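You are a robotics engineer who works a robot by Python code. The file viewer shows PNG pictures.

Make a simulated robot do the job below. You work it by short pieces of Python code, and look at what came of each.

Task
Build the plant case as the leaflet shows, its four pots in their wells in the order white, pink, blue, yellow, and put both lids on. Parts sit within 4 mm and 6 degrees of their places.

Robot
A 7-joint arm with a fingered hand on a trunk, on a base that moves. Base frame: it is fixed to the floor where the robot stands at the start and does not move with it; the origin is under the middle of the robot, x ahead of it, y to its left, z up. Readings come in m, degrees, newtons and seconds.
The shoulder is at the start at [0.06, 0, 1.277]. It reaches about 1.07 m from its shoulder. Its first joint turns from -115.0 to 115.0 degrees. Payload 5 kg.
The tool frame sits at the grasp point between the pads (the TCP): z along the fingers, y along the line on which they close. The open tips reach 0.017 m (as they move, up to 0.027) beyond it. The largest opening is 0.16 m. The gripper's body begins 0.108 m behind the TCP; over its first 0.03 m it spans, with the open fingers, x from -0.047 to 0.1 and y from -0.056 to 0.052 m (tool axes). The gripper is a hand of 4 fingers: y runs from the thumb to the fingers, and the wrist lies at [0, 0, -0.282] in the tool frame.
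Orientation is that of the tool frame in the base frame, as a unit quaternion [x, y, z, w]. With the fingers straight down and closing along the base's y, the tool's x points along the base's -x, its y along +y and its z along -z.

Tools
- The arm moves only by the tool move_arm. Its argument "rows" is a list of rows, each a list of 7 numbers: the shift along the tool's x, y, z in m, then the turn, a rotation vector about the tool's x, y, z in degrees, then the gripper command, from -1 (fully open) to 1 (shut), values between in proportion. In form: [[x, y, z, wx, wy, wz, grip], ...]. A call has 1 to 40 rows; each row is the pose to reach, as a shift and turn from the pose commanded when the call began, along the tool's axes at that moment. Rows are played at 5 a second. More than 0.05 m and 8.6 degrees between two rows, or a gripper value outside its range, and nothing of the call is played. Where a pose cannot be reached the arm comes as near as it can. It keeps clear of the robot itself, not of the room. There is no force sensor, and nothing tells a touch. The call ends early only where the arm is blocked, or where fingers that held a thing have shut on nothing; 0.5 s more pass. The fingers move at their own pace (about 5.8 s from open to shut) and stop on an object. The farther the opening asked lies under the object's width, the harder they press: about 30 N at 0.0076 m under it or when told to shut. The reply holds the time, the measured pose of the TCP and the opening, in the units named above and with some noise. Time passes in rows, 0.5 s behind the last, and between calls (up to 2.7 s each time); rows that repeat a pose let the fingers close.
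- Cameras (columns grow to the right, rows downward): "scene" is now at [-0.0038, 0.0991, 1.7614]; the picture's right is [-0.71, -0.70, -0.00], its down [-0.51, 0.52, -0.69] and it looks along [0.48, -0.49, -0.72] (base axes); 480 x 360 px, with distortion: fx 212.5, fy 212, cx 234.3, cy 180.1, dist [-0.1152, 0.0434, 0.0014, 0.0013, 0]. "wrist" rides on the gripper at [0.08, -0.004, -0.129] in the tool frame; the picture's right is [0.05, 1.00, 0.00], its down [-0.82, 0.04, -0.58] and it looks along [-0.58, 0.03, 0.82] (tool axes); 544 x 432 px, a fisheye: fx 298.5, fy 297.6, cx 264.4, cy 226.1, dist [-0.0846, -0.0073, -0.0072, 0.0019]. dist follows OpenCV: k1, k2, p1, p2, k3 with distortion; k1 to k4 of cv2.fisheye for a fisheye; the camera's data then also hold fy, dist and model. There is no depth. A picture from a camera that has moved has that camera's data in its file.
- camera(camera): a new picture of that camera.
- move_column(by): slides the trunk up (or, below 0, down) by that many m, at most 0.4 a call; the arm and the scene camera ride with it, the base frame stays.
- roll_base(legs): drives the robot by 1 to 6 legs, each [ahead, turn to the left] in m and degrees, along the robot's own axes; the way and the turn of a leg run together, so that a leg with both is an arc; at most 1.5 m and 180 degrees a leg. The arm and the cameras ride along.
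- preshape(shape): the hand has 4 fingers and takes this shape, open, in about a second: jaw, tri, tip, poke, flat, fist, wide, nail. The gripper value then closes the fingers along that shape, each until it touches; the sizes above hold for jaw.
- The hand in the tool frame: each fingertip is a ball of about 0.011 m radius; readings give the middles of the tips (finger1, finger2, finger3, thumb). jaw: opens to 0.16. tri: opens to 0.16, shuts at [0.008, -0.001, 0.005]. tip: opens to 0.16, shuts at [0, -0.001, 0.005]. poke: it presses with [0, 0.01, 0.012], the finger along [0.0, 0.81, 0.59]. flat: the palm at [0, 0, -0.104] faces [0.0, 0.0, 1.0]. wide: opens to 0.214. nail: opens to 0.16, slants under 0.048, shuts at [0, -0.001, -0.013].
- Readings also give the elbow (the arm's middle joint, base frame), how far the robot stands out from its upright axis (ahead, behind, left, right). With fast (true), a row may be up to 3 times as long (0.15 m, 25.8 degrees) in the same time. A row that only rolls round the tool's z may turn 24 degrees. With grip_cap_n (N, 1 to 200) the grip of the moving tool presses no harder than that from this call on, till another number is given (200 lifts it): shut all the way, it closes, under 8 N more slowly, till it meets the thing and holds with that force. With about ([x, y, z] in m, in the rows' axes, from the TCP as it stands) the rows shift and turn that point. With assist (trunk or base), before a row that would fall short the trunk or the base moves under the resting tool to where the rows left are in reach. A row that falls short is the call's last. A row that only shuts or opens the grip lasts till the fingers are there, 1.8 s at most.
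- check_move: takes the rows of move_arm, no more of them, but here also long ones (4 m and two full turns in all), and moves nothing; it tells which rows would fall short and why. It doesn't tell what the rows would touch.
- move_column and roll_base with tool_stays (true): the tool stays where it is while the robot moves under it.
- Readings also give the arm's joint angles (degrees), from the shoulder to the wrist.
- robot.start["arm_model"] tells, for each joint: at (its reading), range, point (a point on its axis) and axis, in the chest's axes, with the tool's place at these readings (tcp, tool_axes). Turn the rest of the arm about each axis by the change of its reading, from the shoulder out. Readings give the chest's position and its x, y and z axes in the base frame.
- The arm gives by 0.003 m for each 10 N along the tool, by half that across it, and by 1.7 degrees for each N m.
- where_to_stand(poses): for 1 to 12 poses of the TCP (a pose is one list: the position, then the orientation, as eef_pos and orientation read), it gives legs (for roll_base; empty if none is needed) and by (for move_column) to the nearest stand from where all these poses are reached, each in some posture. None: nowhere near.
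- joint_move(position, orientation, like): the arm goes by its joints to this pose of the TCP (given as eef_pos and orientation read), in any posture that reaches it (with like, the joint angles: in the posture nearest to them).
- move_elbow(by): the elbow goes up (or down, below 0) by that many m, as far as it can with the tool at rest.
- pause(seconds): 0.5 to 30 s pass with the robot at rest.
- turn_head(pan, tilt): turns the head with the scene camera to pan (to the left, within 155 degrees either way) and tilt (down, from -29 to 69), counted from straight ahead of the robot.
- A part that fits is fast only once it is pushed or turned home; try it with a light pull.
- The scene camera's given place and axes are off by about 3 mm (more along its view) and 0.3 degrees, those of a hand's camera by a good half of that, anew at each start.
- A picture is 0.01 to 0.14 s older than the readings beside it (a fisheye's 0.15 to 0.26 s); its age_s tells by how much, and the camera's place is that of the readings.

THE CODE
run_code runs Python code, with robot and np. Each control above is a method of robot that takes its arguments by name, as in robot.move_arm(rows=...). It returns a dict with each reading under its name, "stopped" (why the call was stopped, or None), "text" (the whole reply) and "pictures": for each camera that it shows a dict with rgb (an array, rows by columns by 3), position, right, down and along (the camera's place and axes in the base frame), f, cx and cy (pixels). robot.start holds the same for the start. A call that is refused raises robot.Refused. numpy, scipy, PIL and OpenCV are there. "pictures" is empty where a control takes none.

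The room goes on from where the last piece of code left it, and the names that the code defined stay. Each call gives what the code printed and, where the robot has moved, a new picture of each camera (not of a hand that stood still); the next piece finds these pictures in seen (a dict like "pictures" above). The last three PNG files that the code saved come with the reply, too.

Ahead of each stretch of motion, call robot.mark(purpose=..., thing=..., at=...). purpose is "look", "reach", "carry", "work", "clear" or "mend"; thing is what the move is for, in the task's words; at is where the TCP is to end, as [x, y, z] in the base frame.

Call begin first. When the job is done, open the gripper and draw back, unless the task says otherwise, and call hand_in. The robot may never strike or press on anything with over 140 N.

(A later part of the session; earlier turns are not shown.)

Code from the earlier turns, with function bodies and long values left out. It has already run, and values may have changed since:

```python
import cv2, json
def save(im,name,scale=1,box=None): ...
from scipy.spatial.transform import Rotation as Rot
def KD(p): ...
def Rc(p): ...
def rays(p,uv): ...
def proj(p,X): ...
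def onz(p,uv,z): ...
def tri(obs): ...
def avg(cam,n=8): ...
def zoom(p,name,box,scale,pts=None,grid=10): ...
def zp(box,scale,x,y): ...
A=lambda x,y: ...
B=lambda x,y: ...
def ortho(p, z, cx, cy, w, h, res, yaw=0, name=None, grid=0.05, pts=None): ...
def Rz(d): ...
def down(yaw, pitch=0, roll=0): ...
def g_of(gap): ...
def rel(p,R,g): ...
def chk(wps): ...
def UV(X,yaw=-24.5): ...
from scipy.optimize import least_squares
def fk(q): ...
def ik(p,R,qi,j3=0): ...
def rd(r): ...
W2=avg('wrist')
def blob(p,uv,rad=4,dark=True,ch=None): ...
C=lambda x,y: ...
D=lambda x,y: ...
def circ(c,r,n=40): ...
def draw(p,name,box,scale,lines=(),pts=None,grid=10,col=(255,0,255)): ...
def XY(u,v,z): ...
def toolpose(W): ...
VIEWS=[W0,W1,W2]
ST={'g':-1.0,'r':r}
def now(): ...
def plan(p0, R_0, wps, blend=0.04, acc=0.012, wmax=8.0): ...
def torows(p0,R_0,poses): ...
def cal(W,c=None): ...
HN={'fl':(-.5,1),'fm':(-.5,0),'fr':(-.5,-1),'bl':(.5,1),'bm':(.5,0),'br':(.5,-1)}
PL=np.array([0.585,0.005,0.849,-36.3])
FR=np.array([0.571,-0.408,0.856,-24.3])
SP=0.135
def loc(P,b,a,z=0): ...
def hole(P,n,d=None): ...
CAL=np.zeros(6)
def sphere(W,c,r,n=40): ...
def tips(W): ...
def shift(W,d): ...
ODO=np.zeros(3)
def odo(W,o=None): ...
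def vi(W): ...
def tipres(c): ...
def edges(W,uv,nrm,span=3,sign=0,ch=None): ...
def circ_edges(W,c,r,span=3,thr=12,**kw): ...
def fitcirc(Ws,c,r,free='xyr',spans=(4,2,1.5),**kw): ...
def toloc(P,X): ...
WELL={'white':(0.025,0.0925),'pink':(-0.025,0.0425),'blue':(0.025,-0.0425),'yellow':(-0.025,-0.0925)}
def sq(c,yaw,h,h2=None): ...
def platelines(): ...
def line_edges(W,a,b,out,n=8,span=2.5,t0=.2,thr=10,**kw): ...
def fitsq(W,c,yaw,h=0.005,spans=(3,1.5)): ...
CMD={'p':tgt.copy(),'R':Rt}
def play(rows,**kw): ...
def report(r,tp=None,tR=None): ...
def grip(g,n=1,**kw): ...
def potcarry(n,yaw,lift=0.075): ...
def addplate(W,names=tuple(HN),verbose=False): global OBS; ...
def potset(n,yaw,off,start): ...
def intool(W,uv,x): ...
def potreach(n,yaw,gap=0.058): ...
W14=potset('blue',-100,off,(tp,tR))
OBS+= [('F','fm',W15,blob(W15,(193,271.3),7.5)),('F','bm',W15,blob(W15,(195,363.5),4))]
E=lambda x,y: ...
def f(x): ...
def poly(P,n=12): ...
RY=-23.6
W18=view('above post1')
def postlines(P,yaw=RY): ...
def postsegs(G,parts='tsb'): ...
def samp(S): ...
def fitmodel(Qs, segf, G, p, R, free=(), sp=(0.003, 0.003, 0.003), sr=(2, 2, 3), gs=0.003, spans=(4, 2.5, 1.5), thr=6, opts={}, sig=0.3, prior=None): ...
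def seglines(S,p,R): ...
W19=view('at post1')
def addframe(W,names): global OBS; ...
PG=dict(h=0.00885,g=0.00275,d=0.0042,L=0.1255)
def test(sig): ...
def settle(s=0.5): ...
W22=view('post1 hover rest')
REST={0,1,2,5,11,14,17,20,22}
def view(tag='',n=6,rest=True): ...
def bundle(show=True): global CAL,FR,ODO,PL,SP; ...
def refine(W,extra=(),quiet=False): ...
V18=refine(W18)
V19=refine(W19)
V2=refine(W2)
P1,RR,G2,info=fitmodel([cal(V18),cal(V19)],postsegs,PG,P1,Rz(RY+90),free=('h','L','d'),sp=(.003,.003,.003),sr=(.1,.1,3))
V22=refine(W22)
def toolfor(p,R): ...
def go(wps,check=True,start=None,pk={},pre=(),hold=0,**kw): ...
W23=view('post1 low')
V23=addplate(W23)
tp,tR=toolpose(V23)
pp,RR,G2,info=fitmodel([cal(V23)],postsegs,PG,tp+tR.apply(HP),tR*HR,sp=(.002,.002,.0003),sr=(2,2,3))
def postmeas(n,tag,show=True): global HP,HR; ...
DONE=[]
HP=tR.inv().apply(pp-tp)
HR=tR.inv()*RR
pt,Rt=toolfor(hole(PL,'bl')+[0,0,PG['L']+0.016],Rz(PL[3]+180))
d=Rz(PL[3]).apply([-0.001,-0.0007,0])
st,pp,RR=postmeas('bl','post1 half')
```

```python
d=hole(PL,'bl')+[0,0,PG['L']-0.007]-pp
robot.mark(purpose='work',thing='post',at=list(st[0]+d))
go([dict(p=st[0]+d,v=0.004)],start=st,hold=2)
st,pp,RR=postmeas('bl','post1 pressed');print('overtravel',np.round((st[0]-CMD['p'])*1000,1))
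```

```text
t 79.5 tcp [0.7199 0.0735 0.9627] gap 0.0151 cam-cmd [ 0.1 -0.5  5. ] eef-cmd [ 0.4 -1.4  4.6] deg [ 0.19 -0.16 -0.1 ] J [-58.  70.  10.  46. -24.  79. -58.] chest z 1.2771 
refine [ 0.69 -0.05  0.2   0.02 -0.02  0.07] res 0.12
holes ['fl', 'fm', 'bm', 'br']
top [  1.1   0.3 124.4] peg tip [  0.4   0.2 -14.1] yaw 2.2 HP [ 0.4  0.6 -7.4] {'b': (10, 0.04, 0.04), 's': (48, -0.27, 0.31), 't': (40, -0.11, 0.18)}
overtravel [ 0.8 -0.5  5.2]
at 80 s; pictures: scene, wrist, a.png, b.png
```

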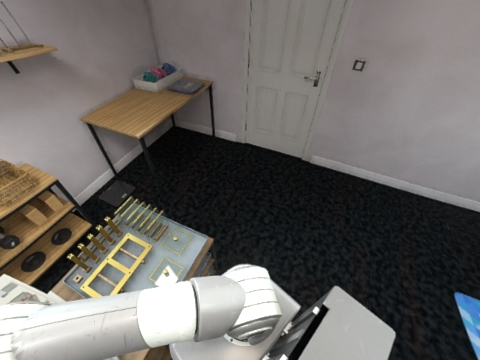

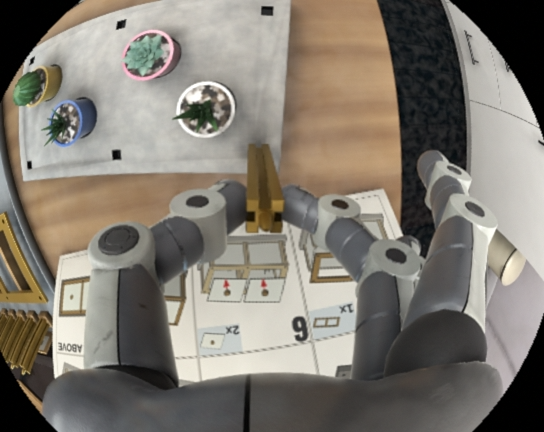

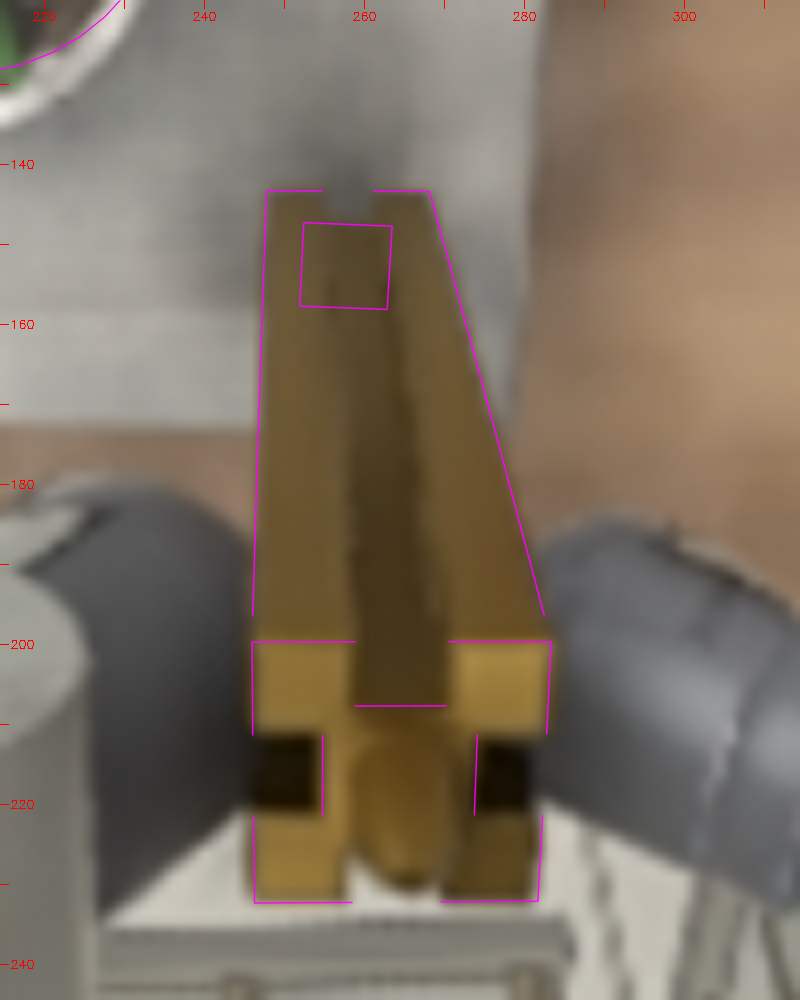

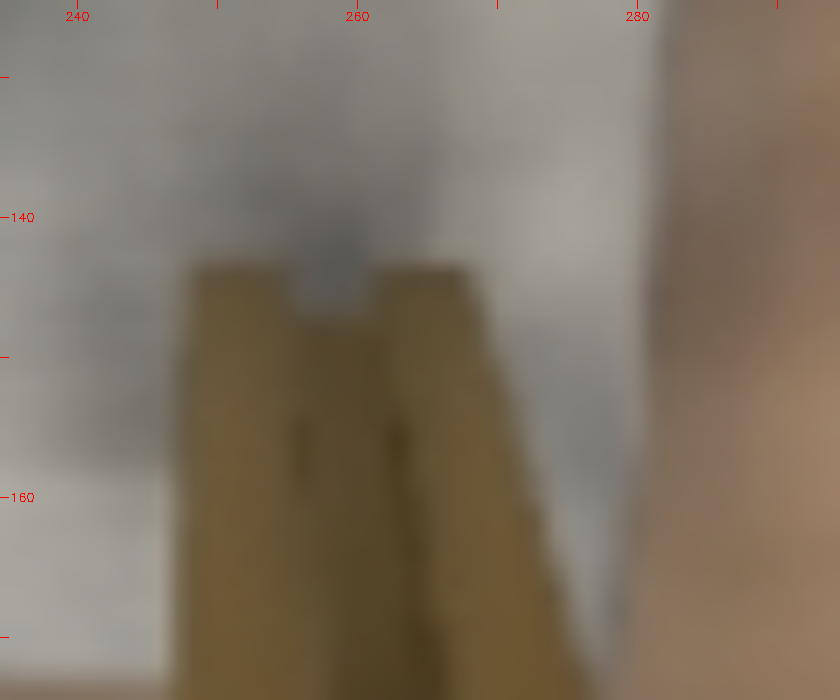

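```python
z0=st[0][2]
go([dict(p=CMD['p']+[0,0,0.0085],v=0.005)],hold=2)
st,pp,RR=postmeas('bl','post1 pulled');print('rise',(st[0][2]-z0)*1000,'overtravel',np.round((st[0]-CMD['p'])*1000,1))
```

```text
t 80.4 tcp [0.7198 0.0739 0.964 ] gap 0.0150 cam-cmd [-0.1 -0.2 -2.3] eef-cmd [ 0.9 -2.1 -3.3] deg [-0.01 -0.14 -0.05] J [-58.  69.  10.  47. -24.  79. -57.] chest z 1.2777 
refine [ 0.33 -0.26 -0.29  0.02 -0.01  0.06] res 0.15
holes ['fl', 'fm', 'bm', 'br']
top [  0.5   0.1 125.1] peg tip [  0.2   0.2 -13.4] yaw 1.7 HP [ 0.5  0.6 -7.4] {'b': (10, -0.01, 0.04), 's': (48, 0.01, 0.21), 't': (43, 0.05, 0.2)}
rise 0.7840498763744819 overtravel [ 0.3 -0.3 -2.5]
at 80 s; pictures: scene, wrist, a.png, b.png
```

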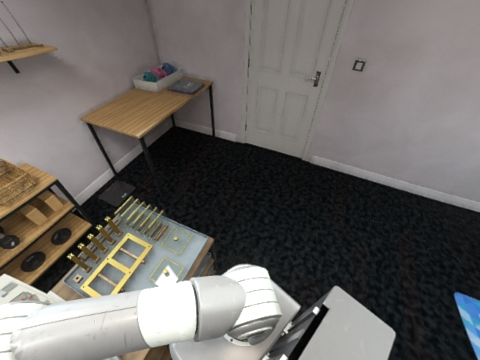

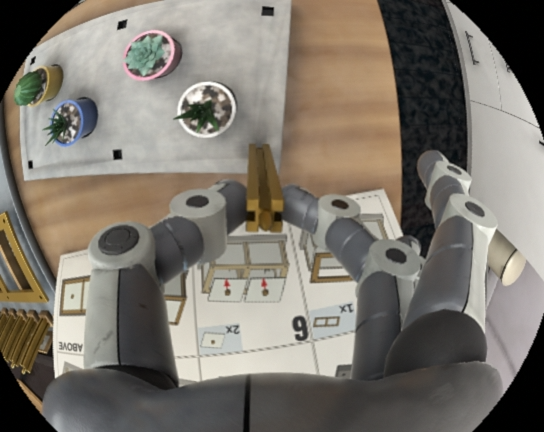

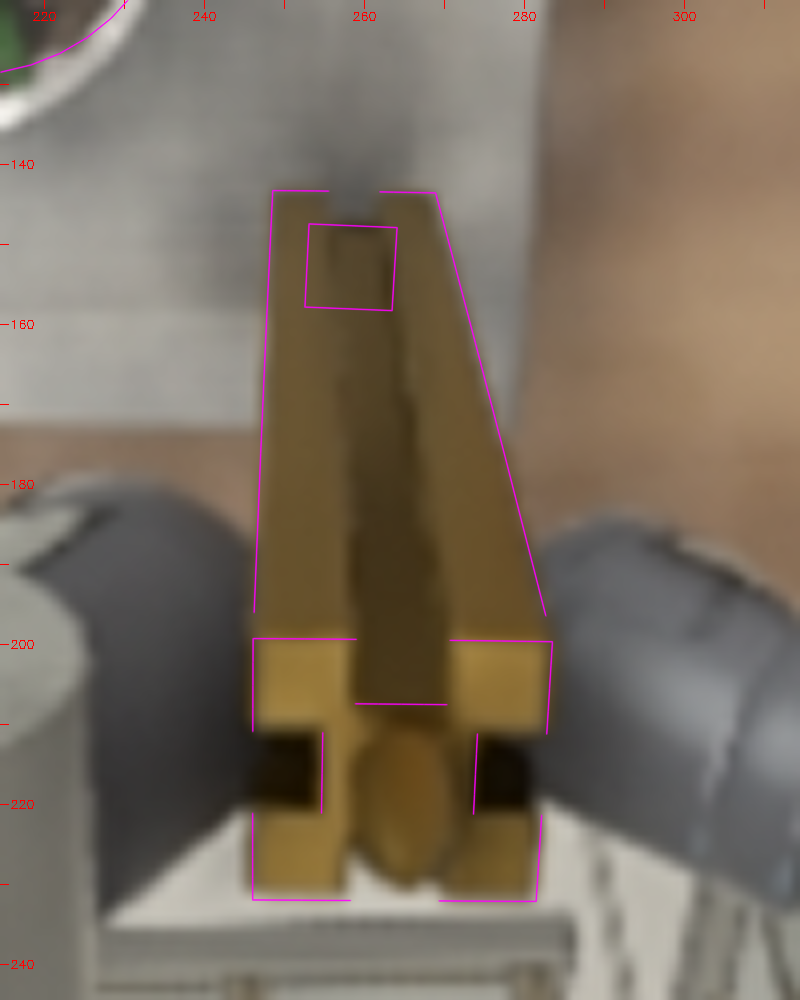

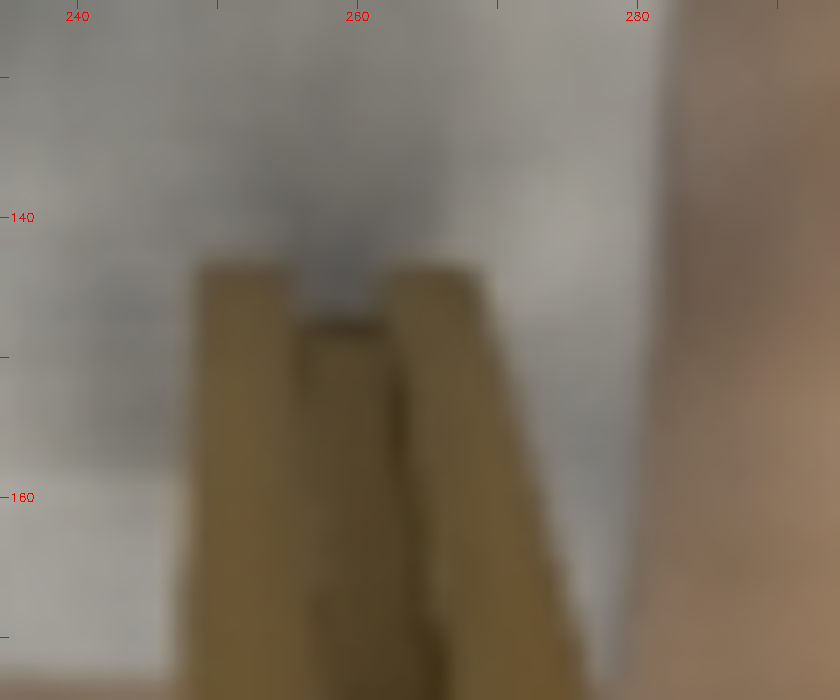

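```python
def release(gap,dz=0,n=4):
    p0,R_0=CMD['p'],CMD['R'];r=play(torows(p0,R_0,[(p0+[0,0,dz],R_0,g_of(gap))]*n));report(r)
robot.mark(purpose='clear',thing='post',at=list(st[0]))
release(0.030,-0.0025,3);DONE.append('bl')
st,pp,RR=postmeas('bl','post1 free');V=refine(VIEWS[-1])
pp,RR,G2,info=fitmodel([cal(V)],postsegs,PG,hole(PL,'bl')+[0,0,0.125],Rz(PL[3]+180),free=('h','L'),sp=(.0002,.001,.002),sr=(1,.05,3));print(toloc(PL,pp),(Rz(PL[3]+180).inv()*RR).as_rotvec(degrees=True),G2,info)
```

```text
t 81.5 tcp [0.7191 0.0739 0.9621] gap 0.0302 cam-cmd [-0.7 -0.1 -1.6] eef-cmd [-0.2 -1.2 -1.6] deg [ 0.1  -0.11  0.  ] J [-58.  70.  10.  47. -24.  79. -57.] chest z 1.2783 
refine [-0.03  0.12  1.38  0.01  0.02  0.  ] res 0.14
holes ['fl', 'fm', 'bm', 'br']
top [  0.4  -0.  125. ] peg tip [ -0.1   0.  -13.5] yaw 1.5 HP [-0.4  0.8 -7.6] {'b': (10, -0.01, 0.04), 's': (48, 0.03, 0.18), 't': (39, 0.08, 0.27)}
refine [-0.03  0.12  1.38  0.01  0.02  0.  ] res 0.14
[0.0675 0.1349 0.1258] [-0.0814  0.0043  1.7278] {'h': np.float64(0.008824287951189844), 'g': 0.00275, 'd': 0.0042, 'L': np.float64(0.12672388820948058)} {'b': (10, 0.01, 0.02), 's': (48, -0.0, 0.21), 't': (37, 0.06, 0.22), 'sd': array([0.19, 0.05, 0.39, 0.05, 0.05, 0.3 , 0.03, 0.73])}
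at 81 s; pictures: scene, wrist, a.png, b.png
```

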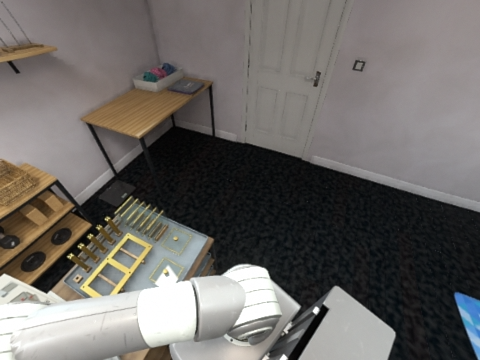

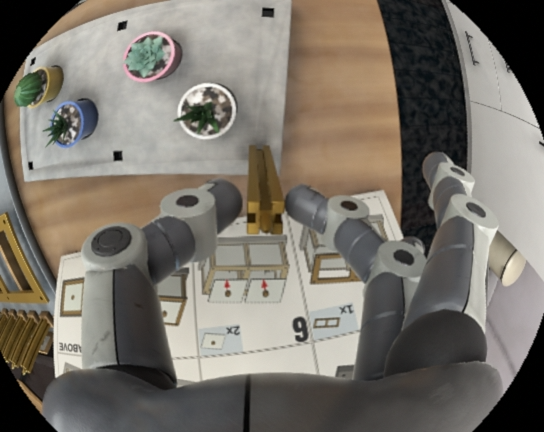

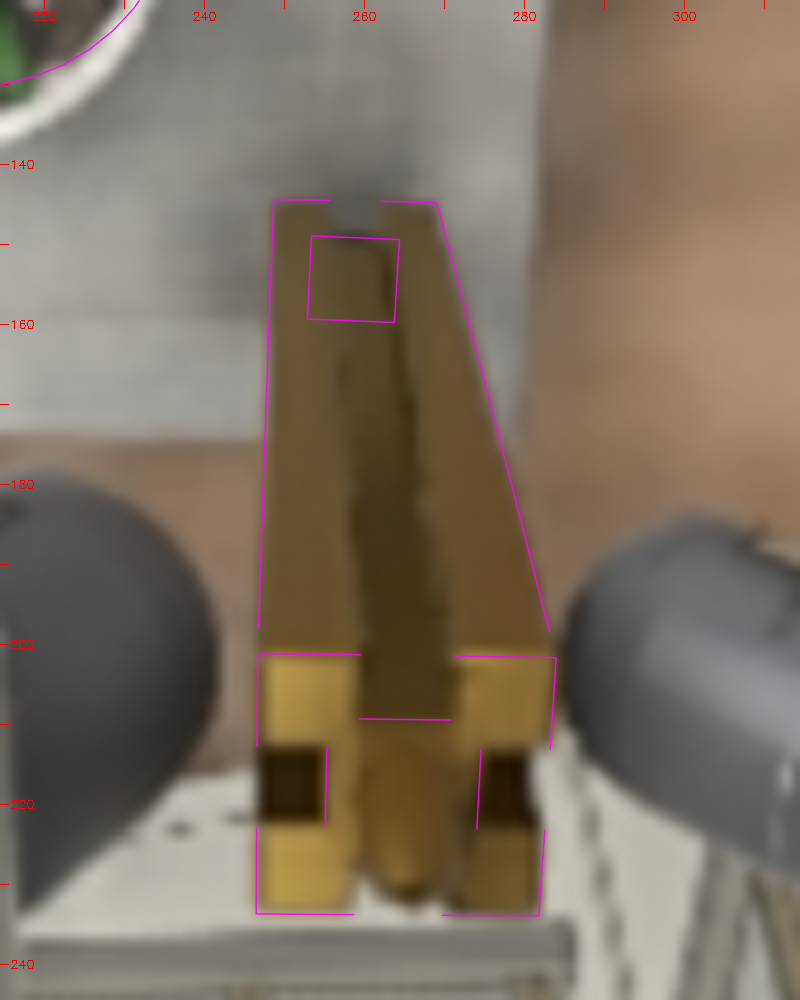

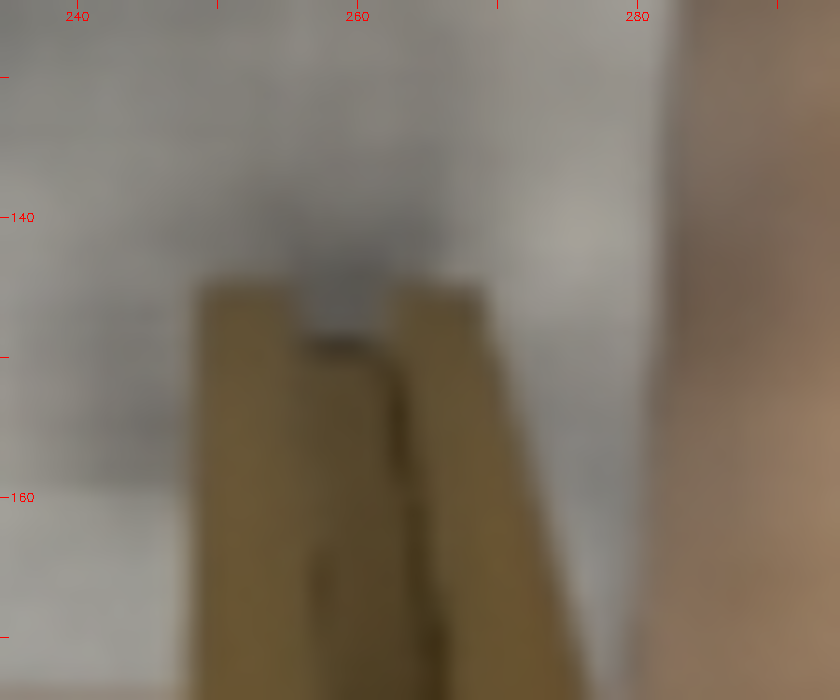

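```python
PG['L']=0.126;PG['h']=0.00883
RIM={n:np.r_[w,0.0315] for n,w in WELL.items()}
ROPT={'white':dict(sign=-1),'pink':dict(sign=-1,ch=[1,-1,0]),'blue':dict(sign=-1,ch=[-1,0,1]),'yellow':dict(sign=-1,ch=[.5,.5,-1])}
Vs=[refine(VIEWS[i],quiet=True) for i in(22,23,28)]
for n in('white','pink'):
    x,i=fitcirc(Vs+[refine(W14,quiet=True)]*(n=='pink'),loc(PL,*RIM[n]),0.0223,'xyzr',spans=(1.5,1.25),thr=5,**ROPT[n]);print(n,toloc(PL,x[:3]),x[3],i)
BG=dict(hb=0.0875,ha=0.155,hh=0.00495)
def platesegs(G):
    S=[];hb,ha,h=G['hb'],G['ha'],G['hh'];A_=np.array
    for s in(1,-1):
        S.append((A_([s*hb,-ha,0]),A_([s*hb,ha,0]),A_([s,0,0.]),30,.02,'e'));S.append((A_([-hb,s*ha,0]),A_([hb,s*ha,0]),A_([0,s,0.]),18,.03,'e'))
    for n in HN:
        if n in DONE or n in SKIP: continue
        c=A_([HN[n][0]*SP,HN[n][1]*SP,0])
        for k in range(4):
            R=Rz(90*k).as_matrix();S.append((c+R@[h,-h,0],c+R@[h,h,0],R@[1,0,0],5,.3,'h'))
    return S
SKIP=[]
for i in(11,14,22,23,28):
    V=refine(VIEWS[i],quiet=True)
    pp,RR,G2,info=fitmodel([cal(V)],platesegs,BG,PL[:3],Rz(PL[3]),free=('hb','ha','hh'),sp=(.001,.001,.001),sr=(.06,.06,.1),spans=(2.5,1.5),opts={'h':dict(sign=1),'e':dict(sign=-1)},thr=8)
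    print(i,np.round((pp-PL[:3])*1000,2),np.round((RR*Rz(-PL[3])).as_rotvec(degrees=True),2),{k:round(v,5) for k,v in G2.items()},info)
draw(cal(V),'a.png',(10,0,320,200),4,seglines(platesegs(G2),pp,RR))
```

```text
white [0.0261 0.0916 0.0261] 0.022961679482312963 (179, 0.11)
pink [-0.0241  0.0427  0.0304] 0.02279653499892447 (214, 0.11)
11 [-0.01  0.06 -0.07] [0.04 0.06 0.05] {'hb': np.float64(0.08731), 'ha': np.float64(0.15382), 'hh': np.float64(0.00503)} {'e': (80, 0.02, 0.19), 'h': (100, 0.05, 0.16), 'sd': array([0.04, 0.05, 0.06, 0.03, 0.03, 0.02, 0.05, 0.11, 0.03])}
14 [0.01 0.05 0.13] [ 0.03  0.02 -0.02] {'hb': np.float64(0.08662), 'ha': np.float64(0.15387), 'hh': np.float64(0.00503)} {'e': (59, -0.02, 0.09), 'h': (70, 0.05, 0.15), 'sd': array([0.05, 0.05, 0.09, 0.03, 0.05, 0.02, 0.06, 0.15, 0.03])}
22 [ 0.09 -0.05 -0.16] [ 0.   -0.04  0.  ] {'hb': np.float64(0.08699), 'ha': np.float64(0.15458), 'hh': np.float64(0.00484)} {'e': (92, 0.03, 0.14), 'h': (100, -0.02, 0.09), 'sd': array([0.05, 0.08, 0.19, 0.05, 0.05, 0.02, 0.08, 0.12, 0.05])}
23 [-0.04  0.01 -0.2 ] [ 0.02 -0.06  0.03] {'hb': np.float64(0.08686), 'ha': np.float64(0.1543), 'hh': np.float64(0.00488)} {'e': (92, 0.02, 0.15), 'h': (100, 0.03, 0.12), 'sd': array([0.05, 0.07, 0.15, 0.04, 0.05, 0.02, 0.07, 0.11, 0.04])}
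28 [ 0.01 -0.05 -0.3 ] [ 0.01 -0.04  0.01] {'hb': np.float64(0.08682), 'ha': np.float64(0.15431), 'hh': np.float64(0.00489)} {'e': (78, 0.02, 0.13), 'h': (100, 0.0, 0.12), 'sd': array([0.05, 0.07, 0.13, 0.04, 0.05, 0.02, 0.08, 0.1 , 0.04])}
at 81 s; pictures: a.png
```

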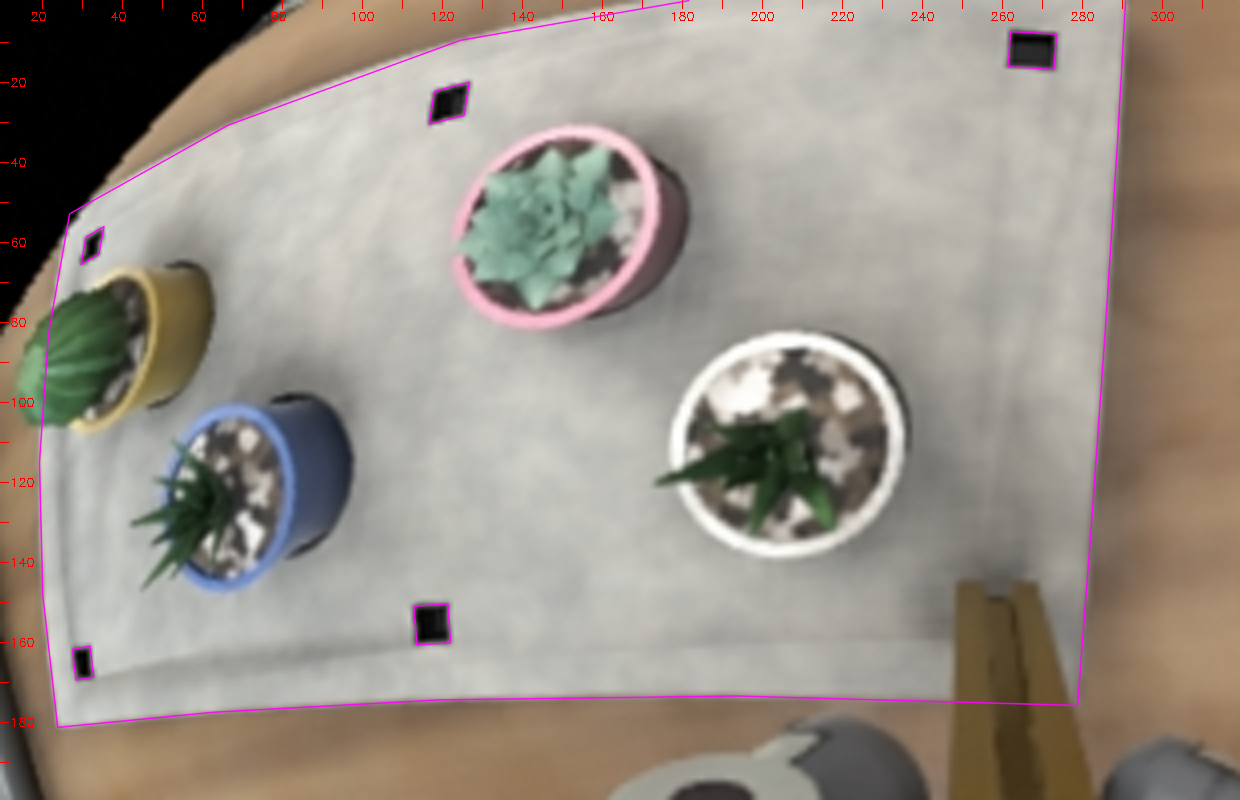

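```python
BG=dict(hb=0.0868,ha=0.1543,hh=0.0049)
def moved(W,p,R,p1,R1):
    # move the camera so that an object fitted at (p,R) comes to lie at (p1,R1)
    T=R1*R.inv();Q=dict(W);Q['position']=p1+T.apply(W['position']-p);Q['right'],Q['down'],Q['along']=(T.as_matrix()@Rc(W)).T;return Q
HM=np.zeros((432,544),np.uint8)
for P_ in ([(250,175),(222,173),(165,188),(160,218),(85,222),(60,370),(185,390),(165,285),(250,240)],[(275,180),(300,178),(365,195),(410,235),(415,148),(455,148),(505,180),(515,260),(500,380),(355,390),(365,285),(275,235)],[(0,365),(544,355),(544,432),(0,432)]): cv2.fillPoly(HM,[np.array(P_)],1)
yy,xx=np.mgrid[:432,:544];HM=(HM>0)|(np.hypot(xx-264.4,yy-226.1)>288)|(yy<4)|(xx<4)|(xx>539)
def refplate(W,quiet=False):
    Q=cal(W);Q['mask']=HM
    pp,RR,G2,info=fitmodel([Q],platesegs,BG,PL[:3],Rz(PL[3]),sp=(.001,.001,.001),sr=(.08,.08,.12),spans=(4,2.5,1.5),opts={'h':dict(sign=1),'e':dict(sign=-1)},thr=8)
    if not quiet: print('plate',np.round((pp-PL[:3])*1000,1),np.round((RR*Rz(-PL[3])).as_rotvec(degrees=True),2),info)
    return moved(W,pp,RR,PL[:3],Rz(PL[3]))
POST=[P1+Rz(RY).apply([0,-0.05*k,0]) for k in range(6)]
for k in(1,2,3):
    pp,RR,G2,info=fitmodel([cal(V18),cal(V19)],lambda G:postsegs(G,'t'),PG,POST[k],Rz(RY+90),sp=(.002,.002,.0002),sr=(.1,.1,3),spans=(2,1.5));print(k,np.round((pp-POST[k])*1000,1),RR.as_euler('xyz',degrees=True)[2]-90)
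HP0,HR0=HP.copy(),HR;HP0[:]=[0.0005,0.0001,-0.0067]
def postreach(k):
    Rg=down(RY-90,-8);pg=POST[k]+[0,0,-0.011]-Rg.apply([-0.0007,-0.0004,0.0045])
    robot.mark(purpose='reach',thing='post',at=list(pg))
    u=UV(pg)[0]
    go([dict(p=CMD['p']+[0,0,0.075],b=0.035,g=g_of(0.036)),dict(p=XY(0.68,min(u[1]+0.06,0.0),1.04),R=Rg,b=0.08),dict(p=np.r_[pg[:2],1.035],b=0.035),dict(p=pg+[0,0,0.025]),dict(p=pg,v=0.015)],hold=1)
    W=view('at post%d'%(k+1),rest=False);V=addframe(W,['bl','fl'] if k<3 else ['bm','fm']);tp,tR=toolpose(V)
    pp,RR,G2,info=fitmodel([cal(V)],postsegs,PG,POST[k],Rz(RY+90),sp=(.002,.002,.0005),sr=(.3,.3,3));c=tR.inv().apply(pp+[0,0,-0.011]-tp)
    print('post',np.round((pp-POST[k])*1000,1),RR.as_euler('xyz',degrees=True),'contact in tool',np.round(c*1000,1),info)
    draw(cal(V),'a.png',(200,120,330,250),6,seglines(postsegs(G2),pp,RR))
    return c
CMD['p']=st[0].copy()
c=postreach(1)
```

```text
1 [-0.1 -0.   0.2] -22.789617151324023
2 [-0.2 -0.2  0.3] -23.59300754197136
3 [-0.1 -0.1  0. ] -22.57882257017785
t 86.3 tcp [ 0.7245 -0.3942  0.9568] gap 0.0355 cam-cmd [-0.4  0.1 -1.3] eef-cmd [ 0.1 -1.8 -1. ] deg [ 0.32 -0.14 -0.22] J [-27.  64.  -7.  59.  -2.  68. -23.] chest z 1.2787 
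bl 3.47 fl 3.15 refine [-0.18 -1.    0.72 -0.04  0.01 -0.04] res 0.05
post [-0.   0.   0.4] [ 0.0269  0.0417 66.8437] contact in tool [ 0.6 -0.2  3.7] {'b': (10, -0.04, 0.13), 's': (48, 0.03, 0.18), 't': (44, 0.02, 0.21), 'sd': array([0.13, 0.04, 0.3 , 0.04, 0.06, 0.3 ])}
at 86 s; pictures: scene, wrist, a.png
```

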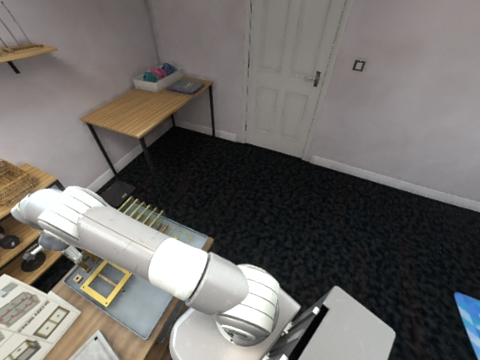

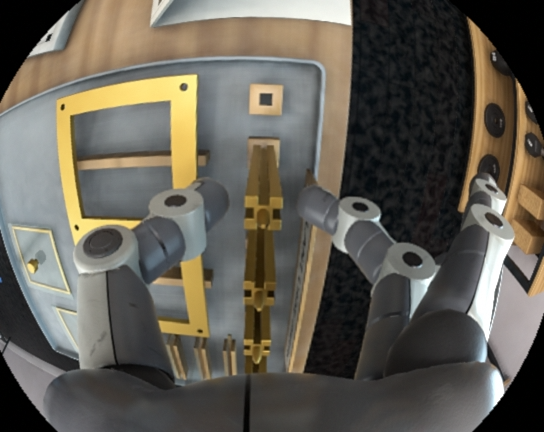

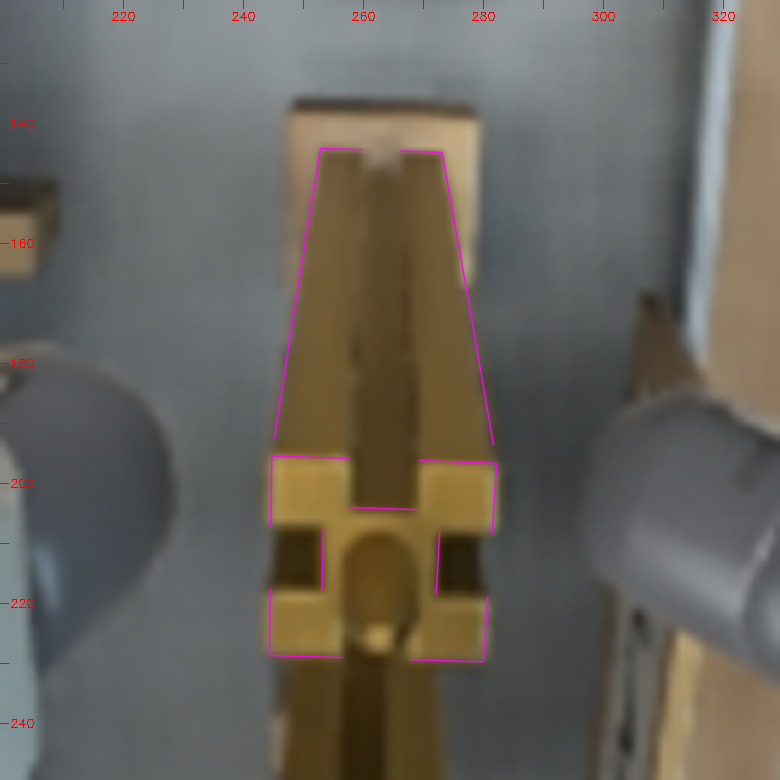

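```python
def postmeas(n,tag,show=True):
    global HP,HR,SKIP
    W=view(tag);SKIP=[n];V=refplate(W);SKIP=[];tp,tR=toolpose(V)
    pp,RR,G2,info=fitmodel([cal(V)],postsegs,PG,tp+tR.apply(HP),tR*HR,sp=(.002,.002,.0005),sr=(2,2,3))
    HP=tR.inv().apply(pp-tp);HR=tR.inv()*RR;h=toloc(PL,hole(PL,n))
    rv=(Rz(PL[3]).inv()*RR);yaw=(rv.as_euler('ZYX',degrees=True)[0]+45)%90-45
    print('top',np.round((toloc(PL,pp)-h)*1000,1),'peg tip',np.round((toloc(PL,pp+RR.apply([0,0,-PG['L']-0.013]))-h)*1000,1),'yaw %.1f'%yaw,'HP',np.round(HP*1000,1),'true-cmd',np.round((tp-CMD['p'])*1000,1),{k:v for k,v in info.items() if k!='sd'})
    if show: draw(cal(V),'a.png',(205,115,325,245),6,seglines(postsegs(G2),pp,RR)+platelines())
    return (tp,tR),pp,RR
def postcarry(n,c,rel=-90):
    global HP,HR,PYAW
    d=[c[0]+0.0007,c[1]+0.0002,0]
    r=play([d+[0,0,0,1.0]]*5,grip_cap_n=25);report(r);assert 0.013<r['finger_gap']<0.018
    HP=HP0+[0,0,c[2]-0.0045];HR=HR0;PYAW=PL[3]+rel+180
    pt,Rt=toolfor(hole(PL,n)+[0,0,PG['L']+0.021],Rz(PYAW))
    robot.mark(purpose='carry',thing='post',at=list(pt-[0,0,0.021]));u=UV(CMD['p'])[0]
    go([dict(p=CMD['p']+[0,0,0.018],v=0.01),dict(p=CMD['p']+[0,0,0.09],b=0.04),dict(p=XY(0.66,min(u[1]+0.1,0.0),1.08),b=0.08),dict(p=np.r_[pt[:2],1.09],R=Rt,b=0.035),dict(p=pt+[0,0,0.02]),dict(p=pt,v=0.012)],hold=2)
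    return postmeas(n,'hover '+n)
st,pp,RR=postcarry('fl',c)
```

```text
t 87.8 tcp [ 0.7246 -0.3937  0.9563] gap 0.0142 cam-cmd [-0.7 -0.6 -2. ] eef-cmd [-0.2 -2.6 -1.5] deg [ 0.32 -0.16 -0.23] J [-27.  64.  -7.  59.  -2.  68. -23.] chest z 1.2787 
t 93.2 tcp [0.6145 0.1535 0.9853] gap 0.0133 cam-cmd [ 2.1 -1.4 -0.2] eef-cmd [ 1.8 -2.5  0.5] deg [ 0.3   0.12 -0.31] J [-81.  50. -10.  83.   1.  48.  47.] chest z 1.2782 
plate [-0.7  1.6  1.1] [ 0.09 -0.   -0.39] {'e': (63, -0.03, 0.15), 'h': (60, 0.13, 0.17), 'sd': array([0.06, 0.1 , 0.17, 0.05, 0.06, 0.03])}
top [  2.8  -0.  146.1] peg tip [ 3.5 -1.8  7.1] yaw -1.0 HP [ 1.5 -0.1 -8. ] true-cmd [ 1.8 -2.6 -1.5] {'b': (5, -0.03, 0.03), 's': (48, 0.05, 0.17), 't': (44, -0.06, 0.21)}
at 93 s; pictures: scene, wrist, a.png
```

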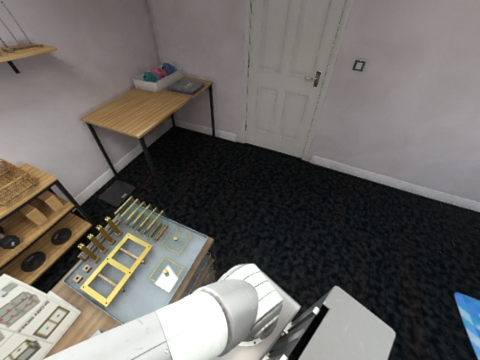

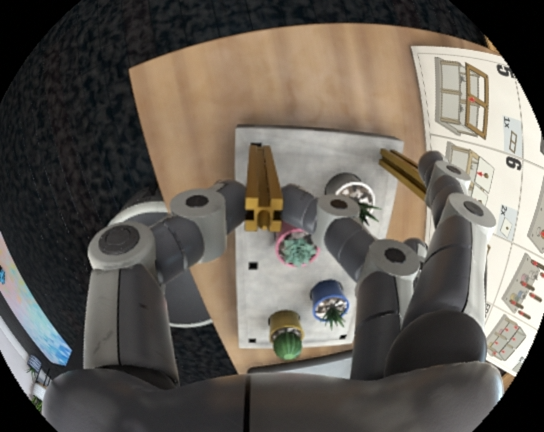

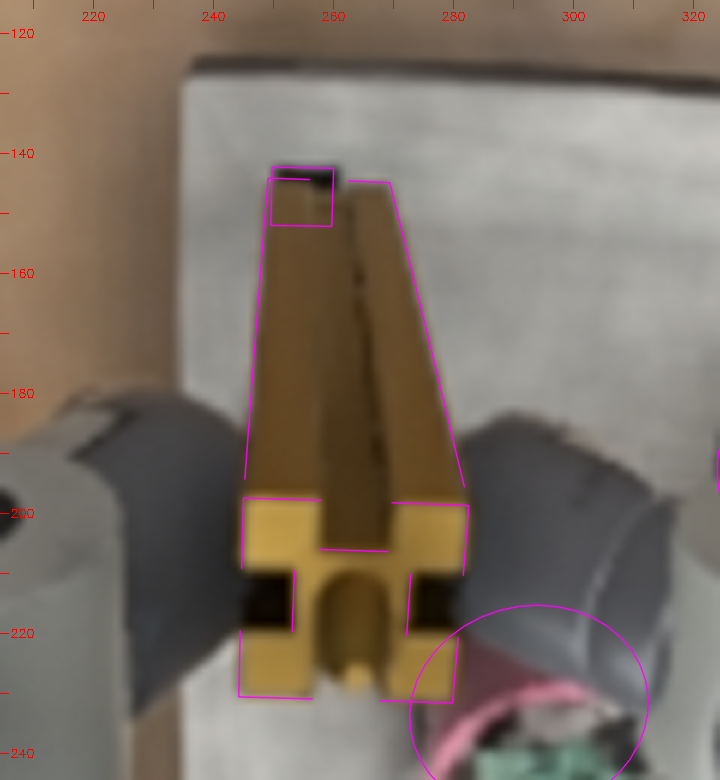

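```python
def go(wps,check=True,start=None,pk={},pre=(),hold=0,**kw):
    p0,R_0=(CMD['p'],CMD['R']) if start is None else start
    pre=list(pre);g0=ST['g']
    if pre: ST['g']=pre[-1][2]
    poses=pre+plan(*(pre[-1][:2] if pre else (p0,R_0)),wps,**pk);ST['g']=g0;poses+=poses[-1:]*hold
    if check and len(poses)>8:
        t=robot.check_move(rows=torows(p0,R_0,poses if len(poses)<=40 else poses[::2]+poses[-1:]))['text']
        if 'would fall short' in t: print(t);raise RuntimeError('short')
    while poses:
        part,poses=poses[:40],poses[40:]
        r=play(torows(p0,R_0,part),**kw);p0,R_0,_=part[-1]
        if r['stopped']: break
    report(r)
    if r['stopped']: raise RuntimeError(r['stopped'])
    return r
CMD['R']=Rot.from_rotvec([0.25,-0.03,-0.22],degrees=True)*CMD['R'];CMD['p']=st[0].copy()
pt,Rt=toolfor(hole(PL,'fl')+[0,0,PG['L']+0.0155],Rz(PYAW))
go([dict(p=pt,R=Rt,v=0.004)],start=st,hold=2)
st,pp,RR=postmeas('fl','mouth')
```

```text
t 94.1 tcp [0.6109 0.1567 0.9816] gap 0.0133 cam-cmd [-1.2  2.6  2.2] eef-cmd [0.5 0.4 0.7] deg [-0.08 -0.08 -0.18] J [-80.  50. -10.  84.   2.  46.  46.] chest z 1.2782 
plate [-0.7  2.6  0.5] [0.13 0.04 0.03] {'e': (62, 0.01, 0.24), 'h': (60, 0.01, 0.14), 'sd': array([0.07, 0.1 , 0.17, 0.05, 0.06, 0.03])}
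top [ -0.5   0.  143.1] peg tip [ 0.4 -0.   4.1] yaw 0.3 HP [ 1.6 -0.1 -8.2] true-cmd [-0.4  0.3  1.4] {'b': (10, -0.01, 0.12), 's': (48, 0.04, 0.21), 't': (43, -0.04, 0.13)}
at 94 s; pictures: scene, wrist, a.png
```

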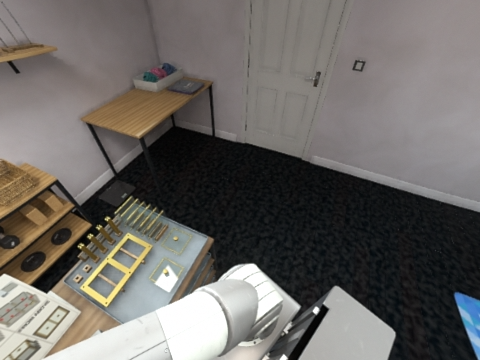

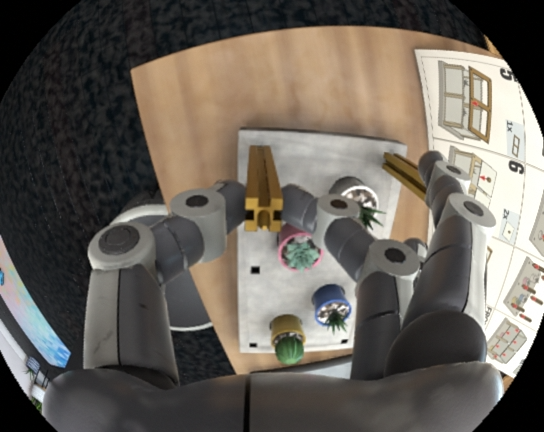

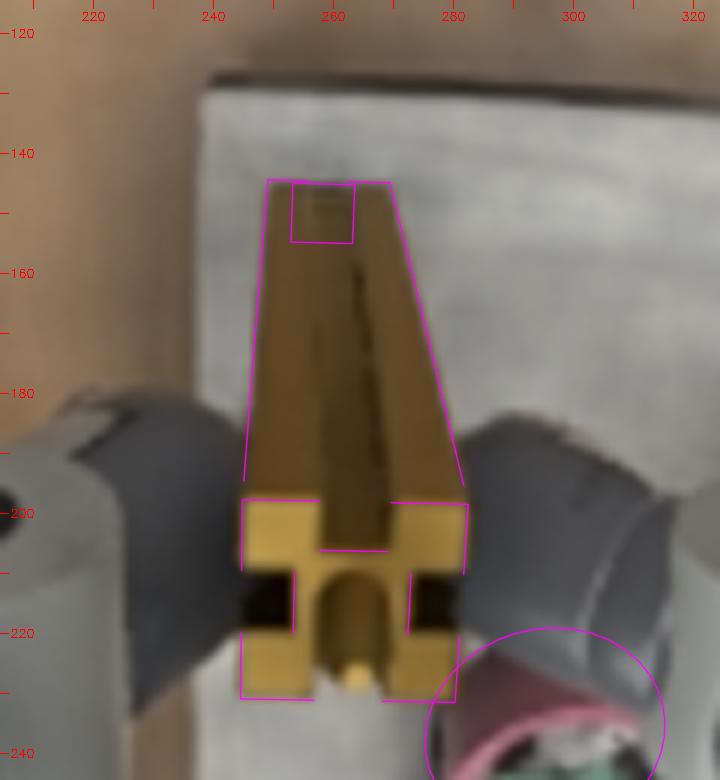

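```python
def postinsert(n,st,pp,RR):
    tip=pp+RR.apply([0,0,-PG['L']-0.013]);d=hole(PL,n)-tip;dz=d[2]-0.005;d[2]=0
    go([dict(p=st[0]+d+[0,0,-0.001],v=0.003,b=0.0005),dict(p=st[0]+d+[0,0,dz],v=0.003)],start=st,hold=1)
    st,pp,RR=postmeas(n,'half',False)
    if pp[2]-PL[2]-PG['L']>0.0108: print('NOT IN');return False,st,pp,RR
    d=hole(PL,n)+[0,0,PG['L']-0.007]-pp;d[:2]*=0.5
    robot.mark(purpose='work',thing='post',at=list(st[0]+d))
    go([dict(p=st[0]+d,v=0.005)],start=st,hold=1)
    st,pp,RR=postmeas(n,'pressed',False)
    if pp[2]-PL[2]-PG['L']>0.0012: print('NOT DOWN');return False,st,pp,RR
    z0=st[0][2];go([dict(p=CMD['p']+[0,0,0.0085],v=0.005)],hold=1)
    st,pp,RR=postmeas(n,'pulled');print('rise %.1f'%((st[0][2]-z0)*1000))
    return st[0][2]-z0<0.0014,st,pp,RR
ok,st,pp,RR=postinsert('fl',st,pp,RR);print(ok)
```

```text
t 95.2 tcp [0.6103 0.1563 0.9707] gap 0.0133 cam-cmd [-1.4  2.   0.5] eef-cmd [-0.   1.   0.1] deg [-0.11 -0.16 -0.21] J [-80.  50.  -9.  84.   2.  45.  46.] chest z 1.2782 
plate [-0.2  2.3 -2.4] [ 0.02 -0.09  0.08] {'e': (59, -0.01, 0.1), 'h': (60, 0.17, 0.19), 'sd': array([0.06, 0.09, 0.16, 0.05, 0.06, 0.03])}
top [ -0.9  -0.6 135.4] peg tip [ 0.2 -0.5 -3.6] yaw 0.1 HP [ 1.7 -0.1 -8.3] true-cmd [-0.8 -0.3  2.8] {'b': (10, 0.01, 0.13), 's': (48, -0.04, 0.2), 't': (44, 0.05, 0.14)}
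t 96.4 tcp [0.6128 0.1534 0.961 ] gap 0.0142 cam-cmd [ 0.5 -1.   7.2] eef-cmd [-0.6 -1.   8.3] deg [-0.02 -0.11  0.08] J [-80.  52.  -9.  83.   2.  44.  46.] chest z 1.2779 
plate [ 1.6 -1.   0.2] [0.06 0.1  0.36] {'e': (44, -0.06, 0.16), 'h': (60, 0.04, 0.18), 'sd': array([0.07, 0.09, 0.17, 0.06, 0.06, 0.04])}
top [  0.    0.3 123.5] peg tip [  0.4  -1.4 -15.4] yaw -0.8 HP [ 1.7  0.2 -8.7] true-cmd [-0.4  0.   6.9] {'b': (10, 0.03, 0.22), 's': (48, -0.07, 0.15), 't': (44, -0.05, 0.22)}
t 97.0 tcp [0.6116 0.1539 0.9633] gap 0.0139 cam-cmd [-0.6 -0.5  1. ] eef-cmd [-1.7 -0.5 -0.1] deg [-0.09  0.04 -0.02] J [-80.  51.  -9.  84.   2.  44.  46.] chest z 1.2758 
plate [-0.2  0.1  2. ] [ 0.09  0.05 -0.18] {'e': (48, -0.11, 0.17), 'h': (60, 0.06, 0.16), 'sd': array([0.06, 0.09, 0.17, 0.05, 0.06, 0.03])}
top [ -0.3  -0.3 124. ] peg tip [  0.2  -1.  -15. ] yaw -0.7 HP [ 1.8  0.2 -8.6] true-cmd [-1.  -0.3 -1.1] {'b': (10, 0.02, 0.26), 's': (48, -0.02, 0.19), 't': (44, -0.02, 0.18)}
rise 0.4
True
at 97 s; pictures: scene, wrist, a.png
```

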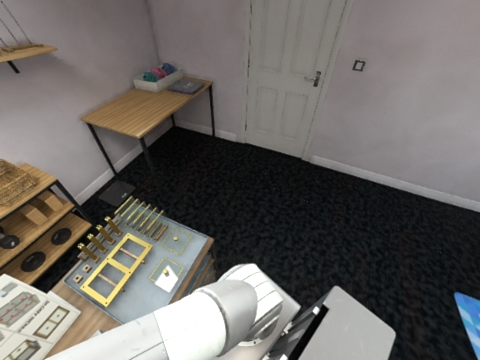

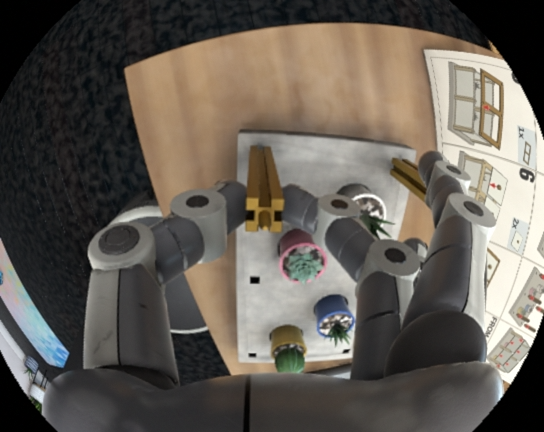

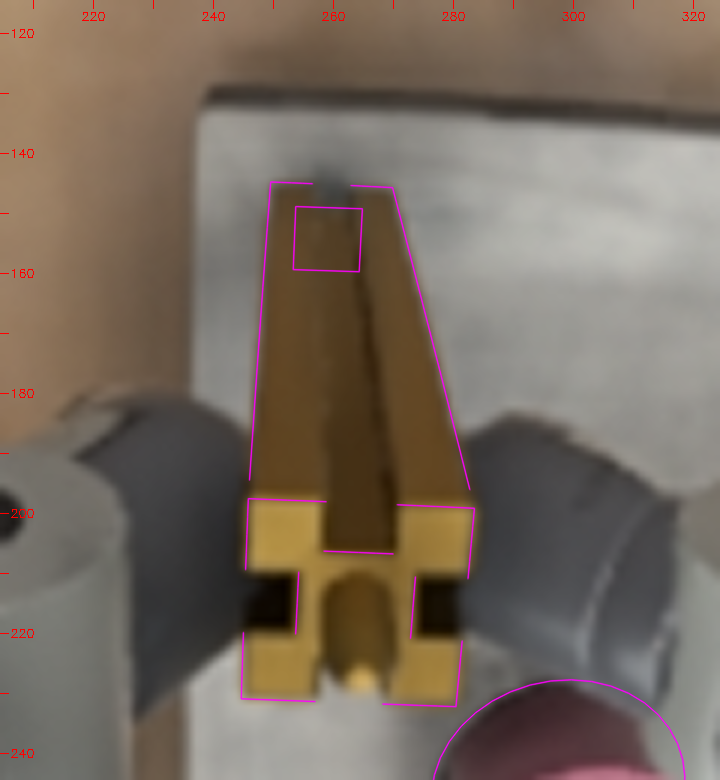

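```python
def postfree(n):
    robot.mark(purpose='clear',thing='post',at=list(CMD['p']))
    release(0.036,-0.0025,3);DONE.append(n)
    st,pp,RR=postmeas(n,'free '+n,False);CMD['p']=0.5*(CMD['p']+st[0])
postfree('fl')
c=postreach(2)
```

```text
t 98.2 tcp [0.6119 0.1567 0.9605] gap 0.0364 cam-cmd [-0.3  2.3  0.7] eef-cmd [0.2 0.1 2.2] deg [0.06 0.01 0.11] J [-80.  52.  -9.  83.   2.  44.  46.] chest z 1.276 
plate [ 1.   1.7 -0.8] [ 0.1   0.04 -0.05] {'e': (47, -0.06, 0.22), 'h': (60, 0.18, 0.22), 'sd': array([0.06, 0.1 , 0.17, 0.06, 0.06, 0.03])}
top [  0.5  -1.2 125. ] peg tip [  0.8  -1.1 -14. ] yaw 1.0 HP [ 0.4  2.1 -9.9] true-cmd [-1.5  0.9  1.3] {'b': (10, -0.03, 0.36), 's': (48, -0.03, 0.15), 't': (40, -0.04, 0.11)}
t 103.0 tcp [ 0.7062 -0.439   0.9582] gap 0.0353 cam-cmd [1.4 1.  0.1] eef-cmd [ 2.  -0.4 -0.1] deg [0.01 0.18 0.11] J [-22.  63.  -4.  59.  -5.  68. -26.] chest z 1.2761 
bl 3.42 fl 3.19 refine [-1.32  0.08  6.52  0.02  0.08 -0.05] res 0.07
post [-0.   0.4 -0.3] [-0.0415  0.0226 66.9378] contact in tool [-2.3  0.1 11.2] {'b': (10, 0.11, 0.25), 's': (47, -0.19, 0.29), 't': (44, 0.21, 0.3), 'sd': array([0.15, 0.04, 0.32, 0.05, 0.07, 0.33])}
at 103 s; pictures: scene, wrist, a.png
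```

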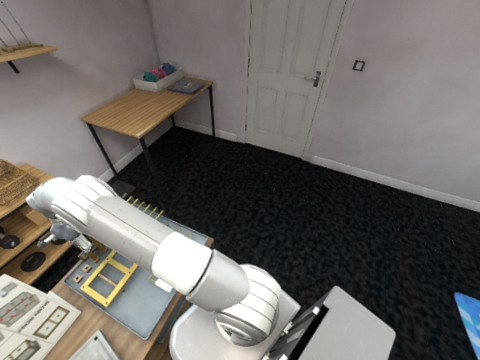

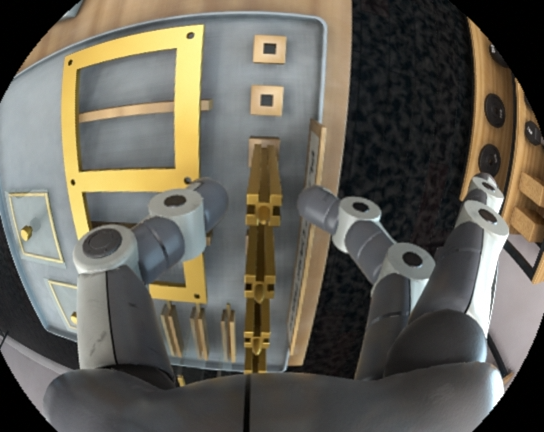

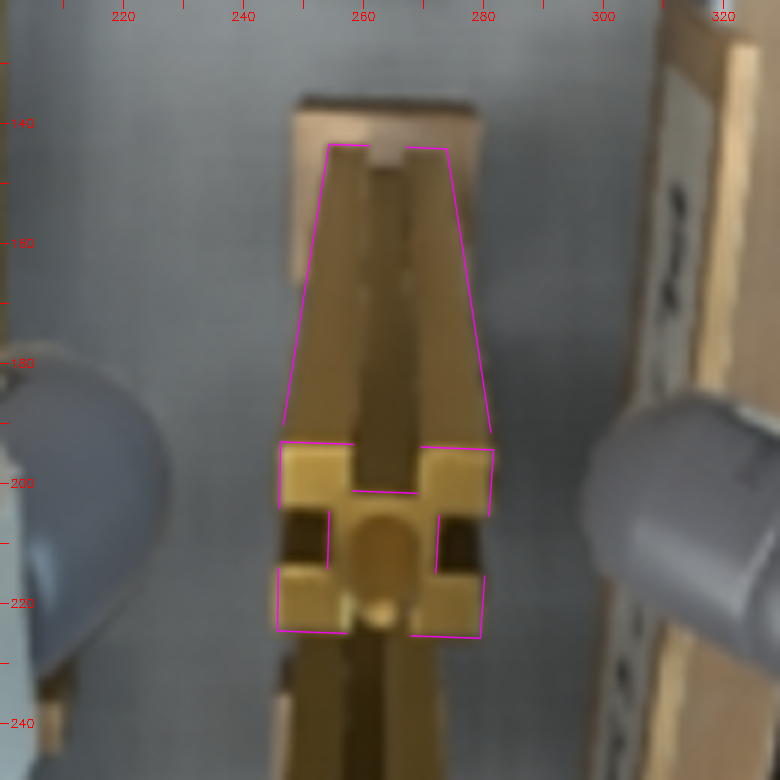

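```python
st,pp,RR=postcarry('bm',np.array([-0.001,0.0,0.0047]))
```

```text
t 105.5 tcp [ 0.7053 -0.4397  0.9587] gap 0.0132 cam-cmd [0.4 0.7 0.6] eef-cmd [ 1.9 -0.2  0.2] deg [-0.1  -0.05 -0.07] J [-22.  63.  -4.  60.  -5.  68. -26.] chest z 1.2761 
t 110.1 tcp [ 0.6383 -0.0327  0.9882] gap 0.0132 cam-cmd [-1.5  1.5  1.7] eef-cmd [-0.4  1.8  1.8] deg [-0.03 -0.13  0.06] J [-61.  44.  -6.  94.   1.  42.  31.] chest z 1.2777 
plate [-0.9 -0.7 -0.3] [ 0.03  0.01 -0.27] {'e': (65, -0.05, 0.13), 'h': (40, 0.03, 0.1), 'sd': array([0.06, 0.09, 0.12, 0.06, 0.07, 0.03])}
top [ -2.9   1.8 149.3] peg tip [-1.2  1.  10.3] yaw 1.4 HP [ 0.6 -0.9 -6.8] true-cmd [-0.5  2.5  2.1] {'b': (10, -0.06, 0.24), 's': (47, 0.04, 0.24), 't': (44, -0.03, 0.17)}
at 110 s; pictures: scene, wrist, a.png
```

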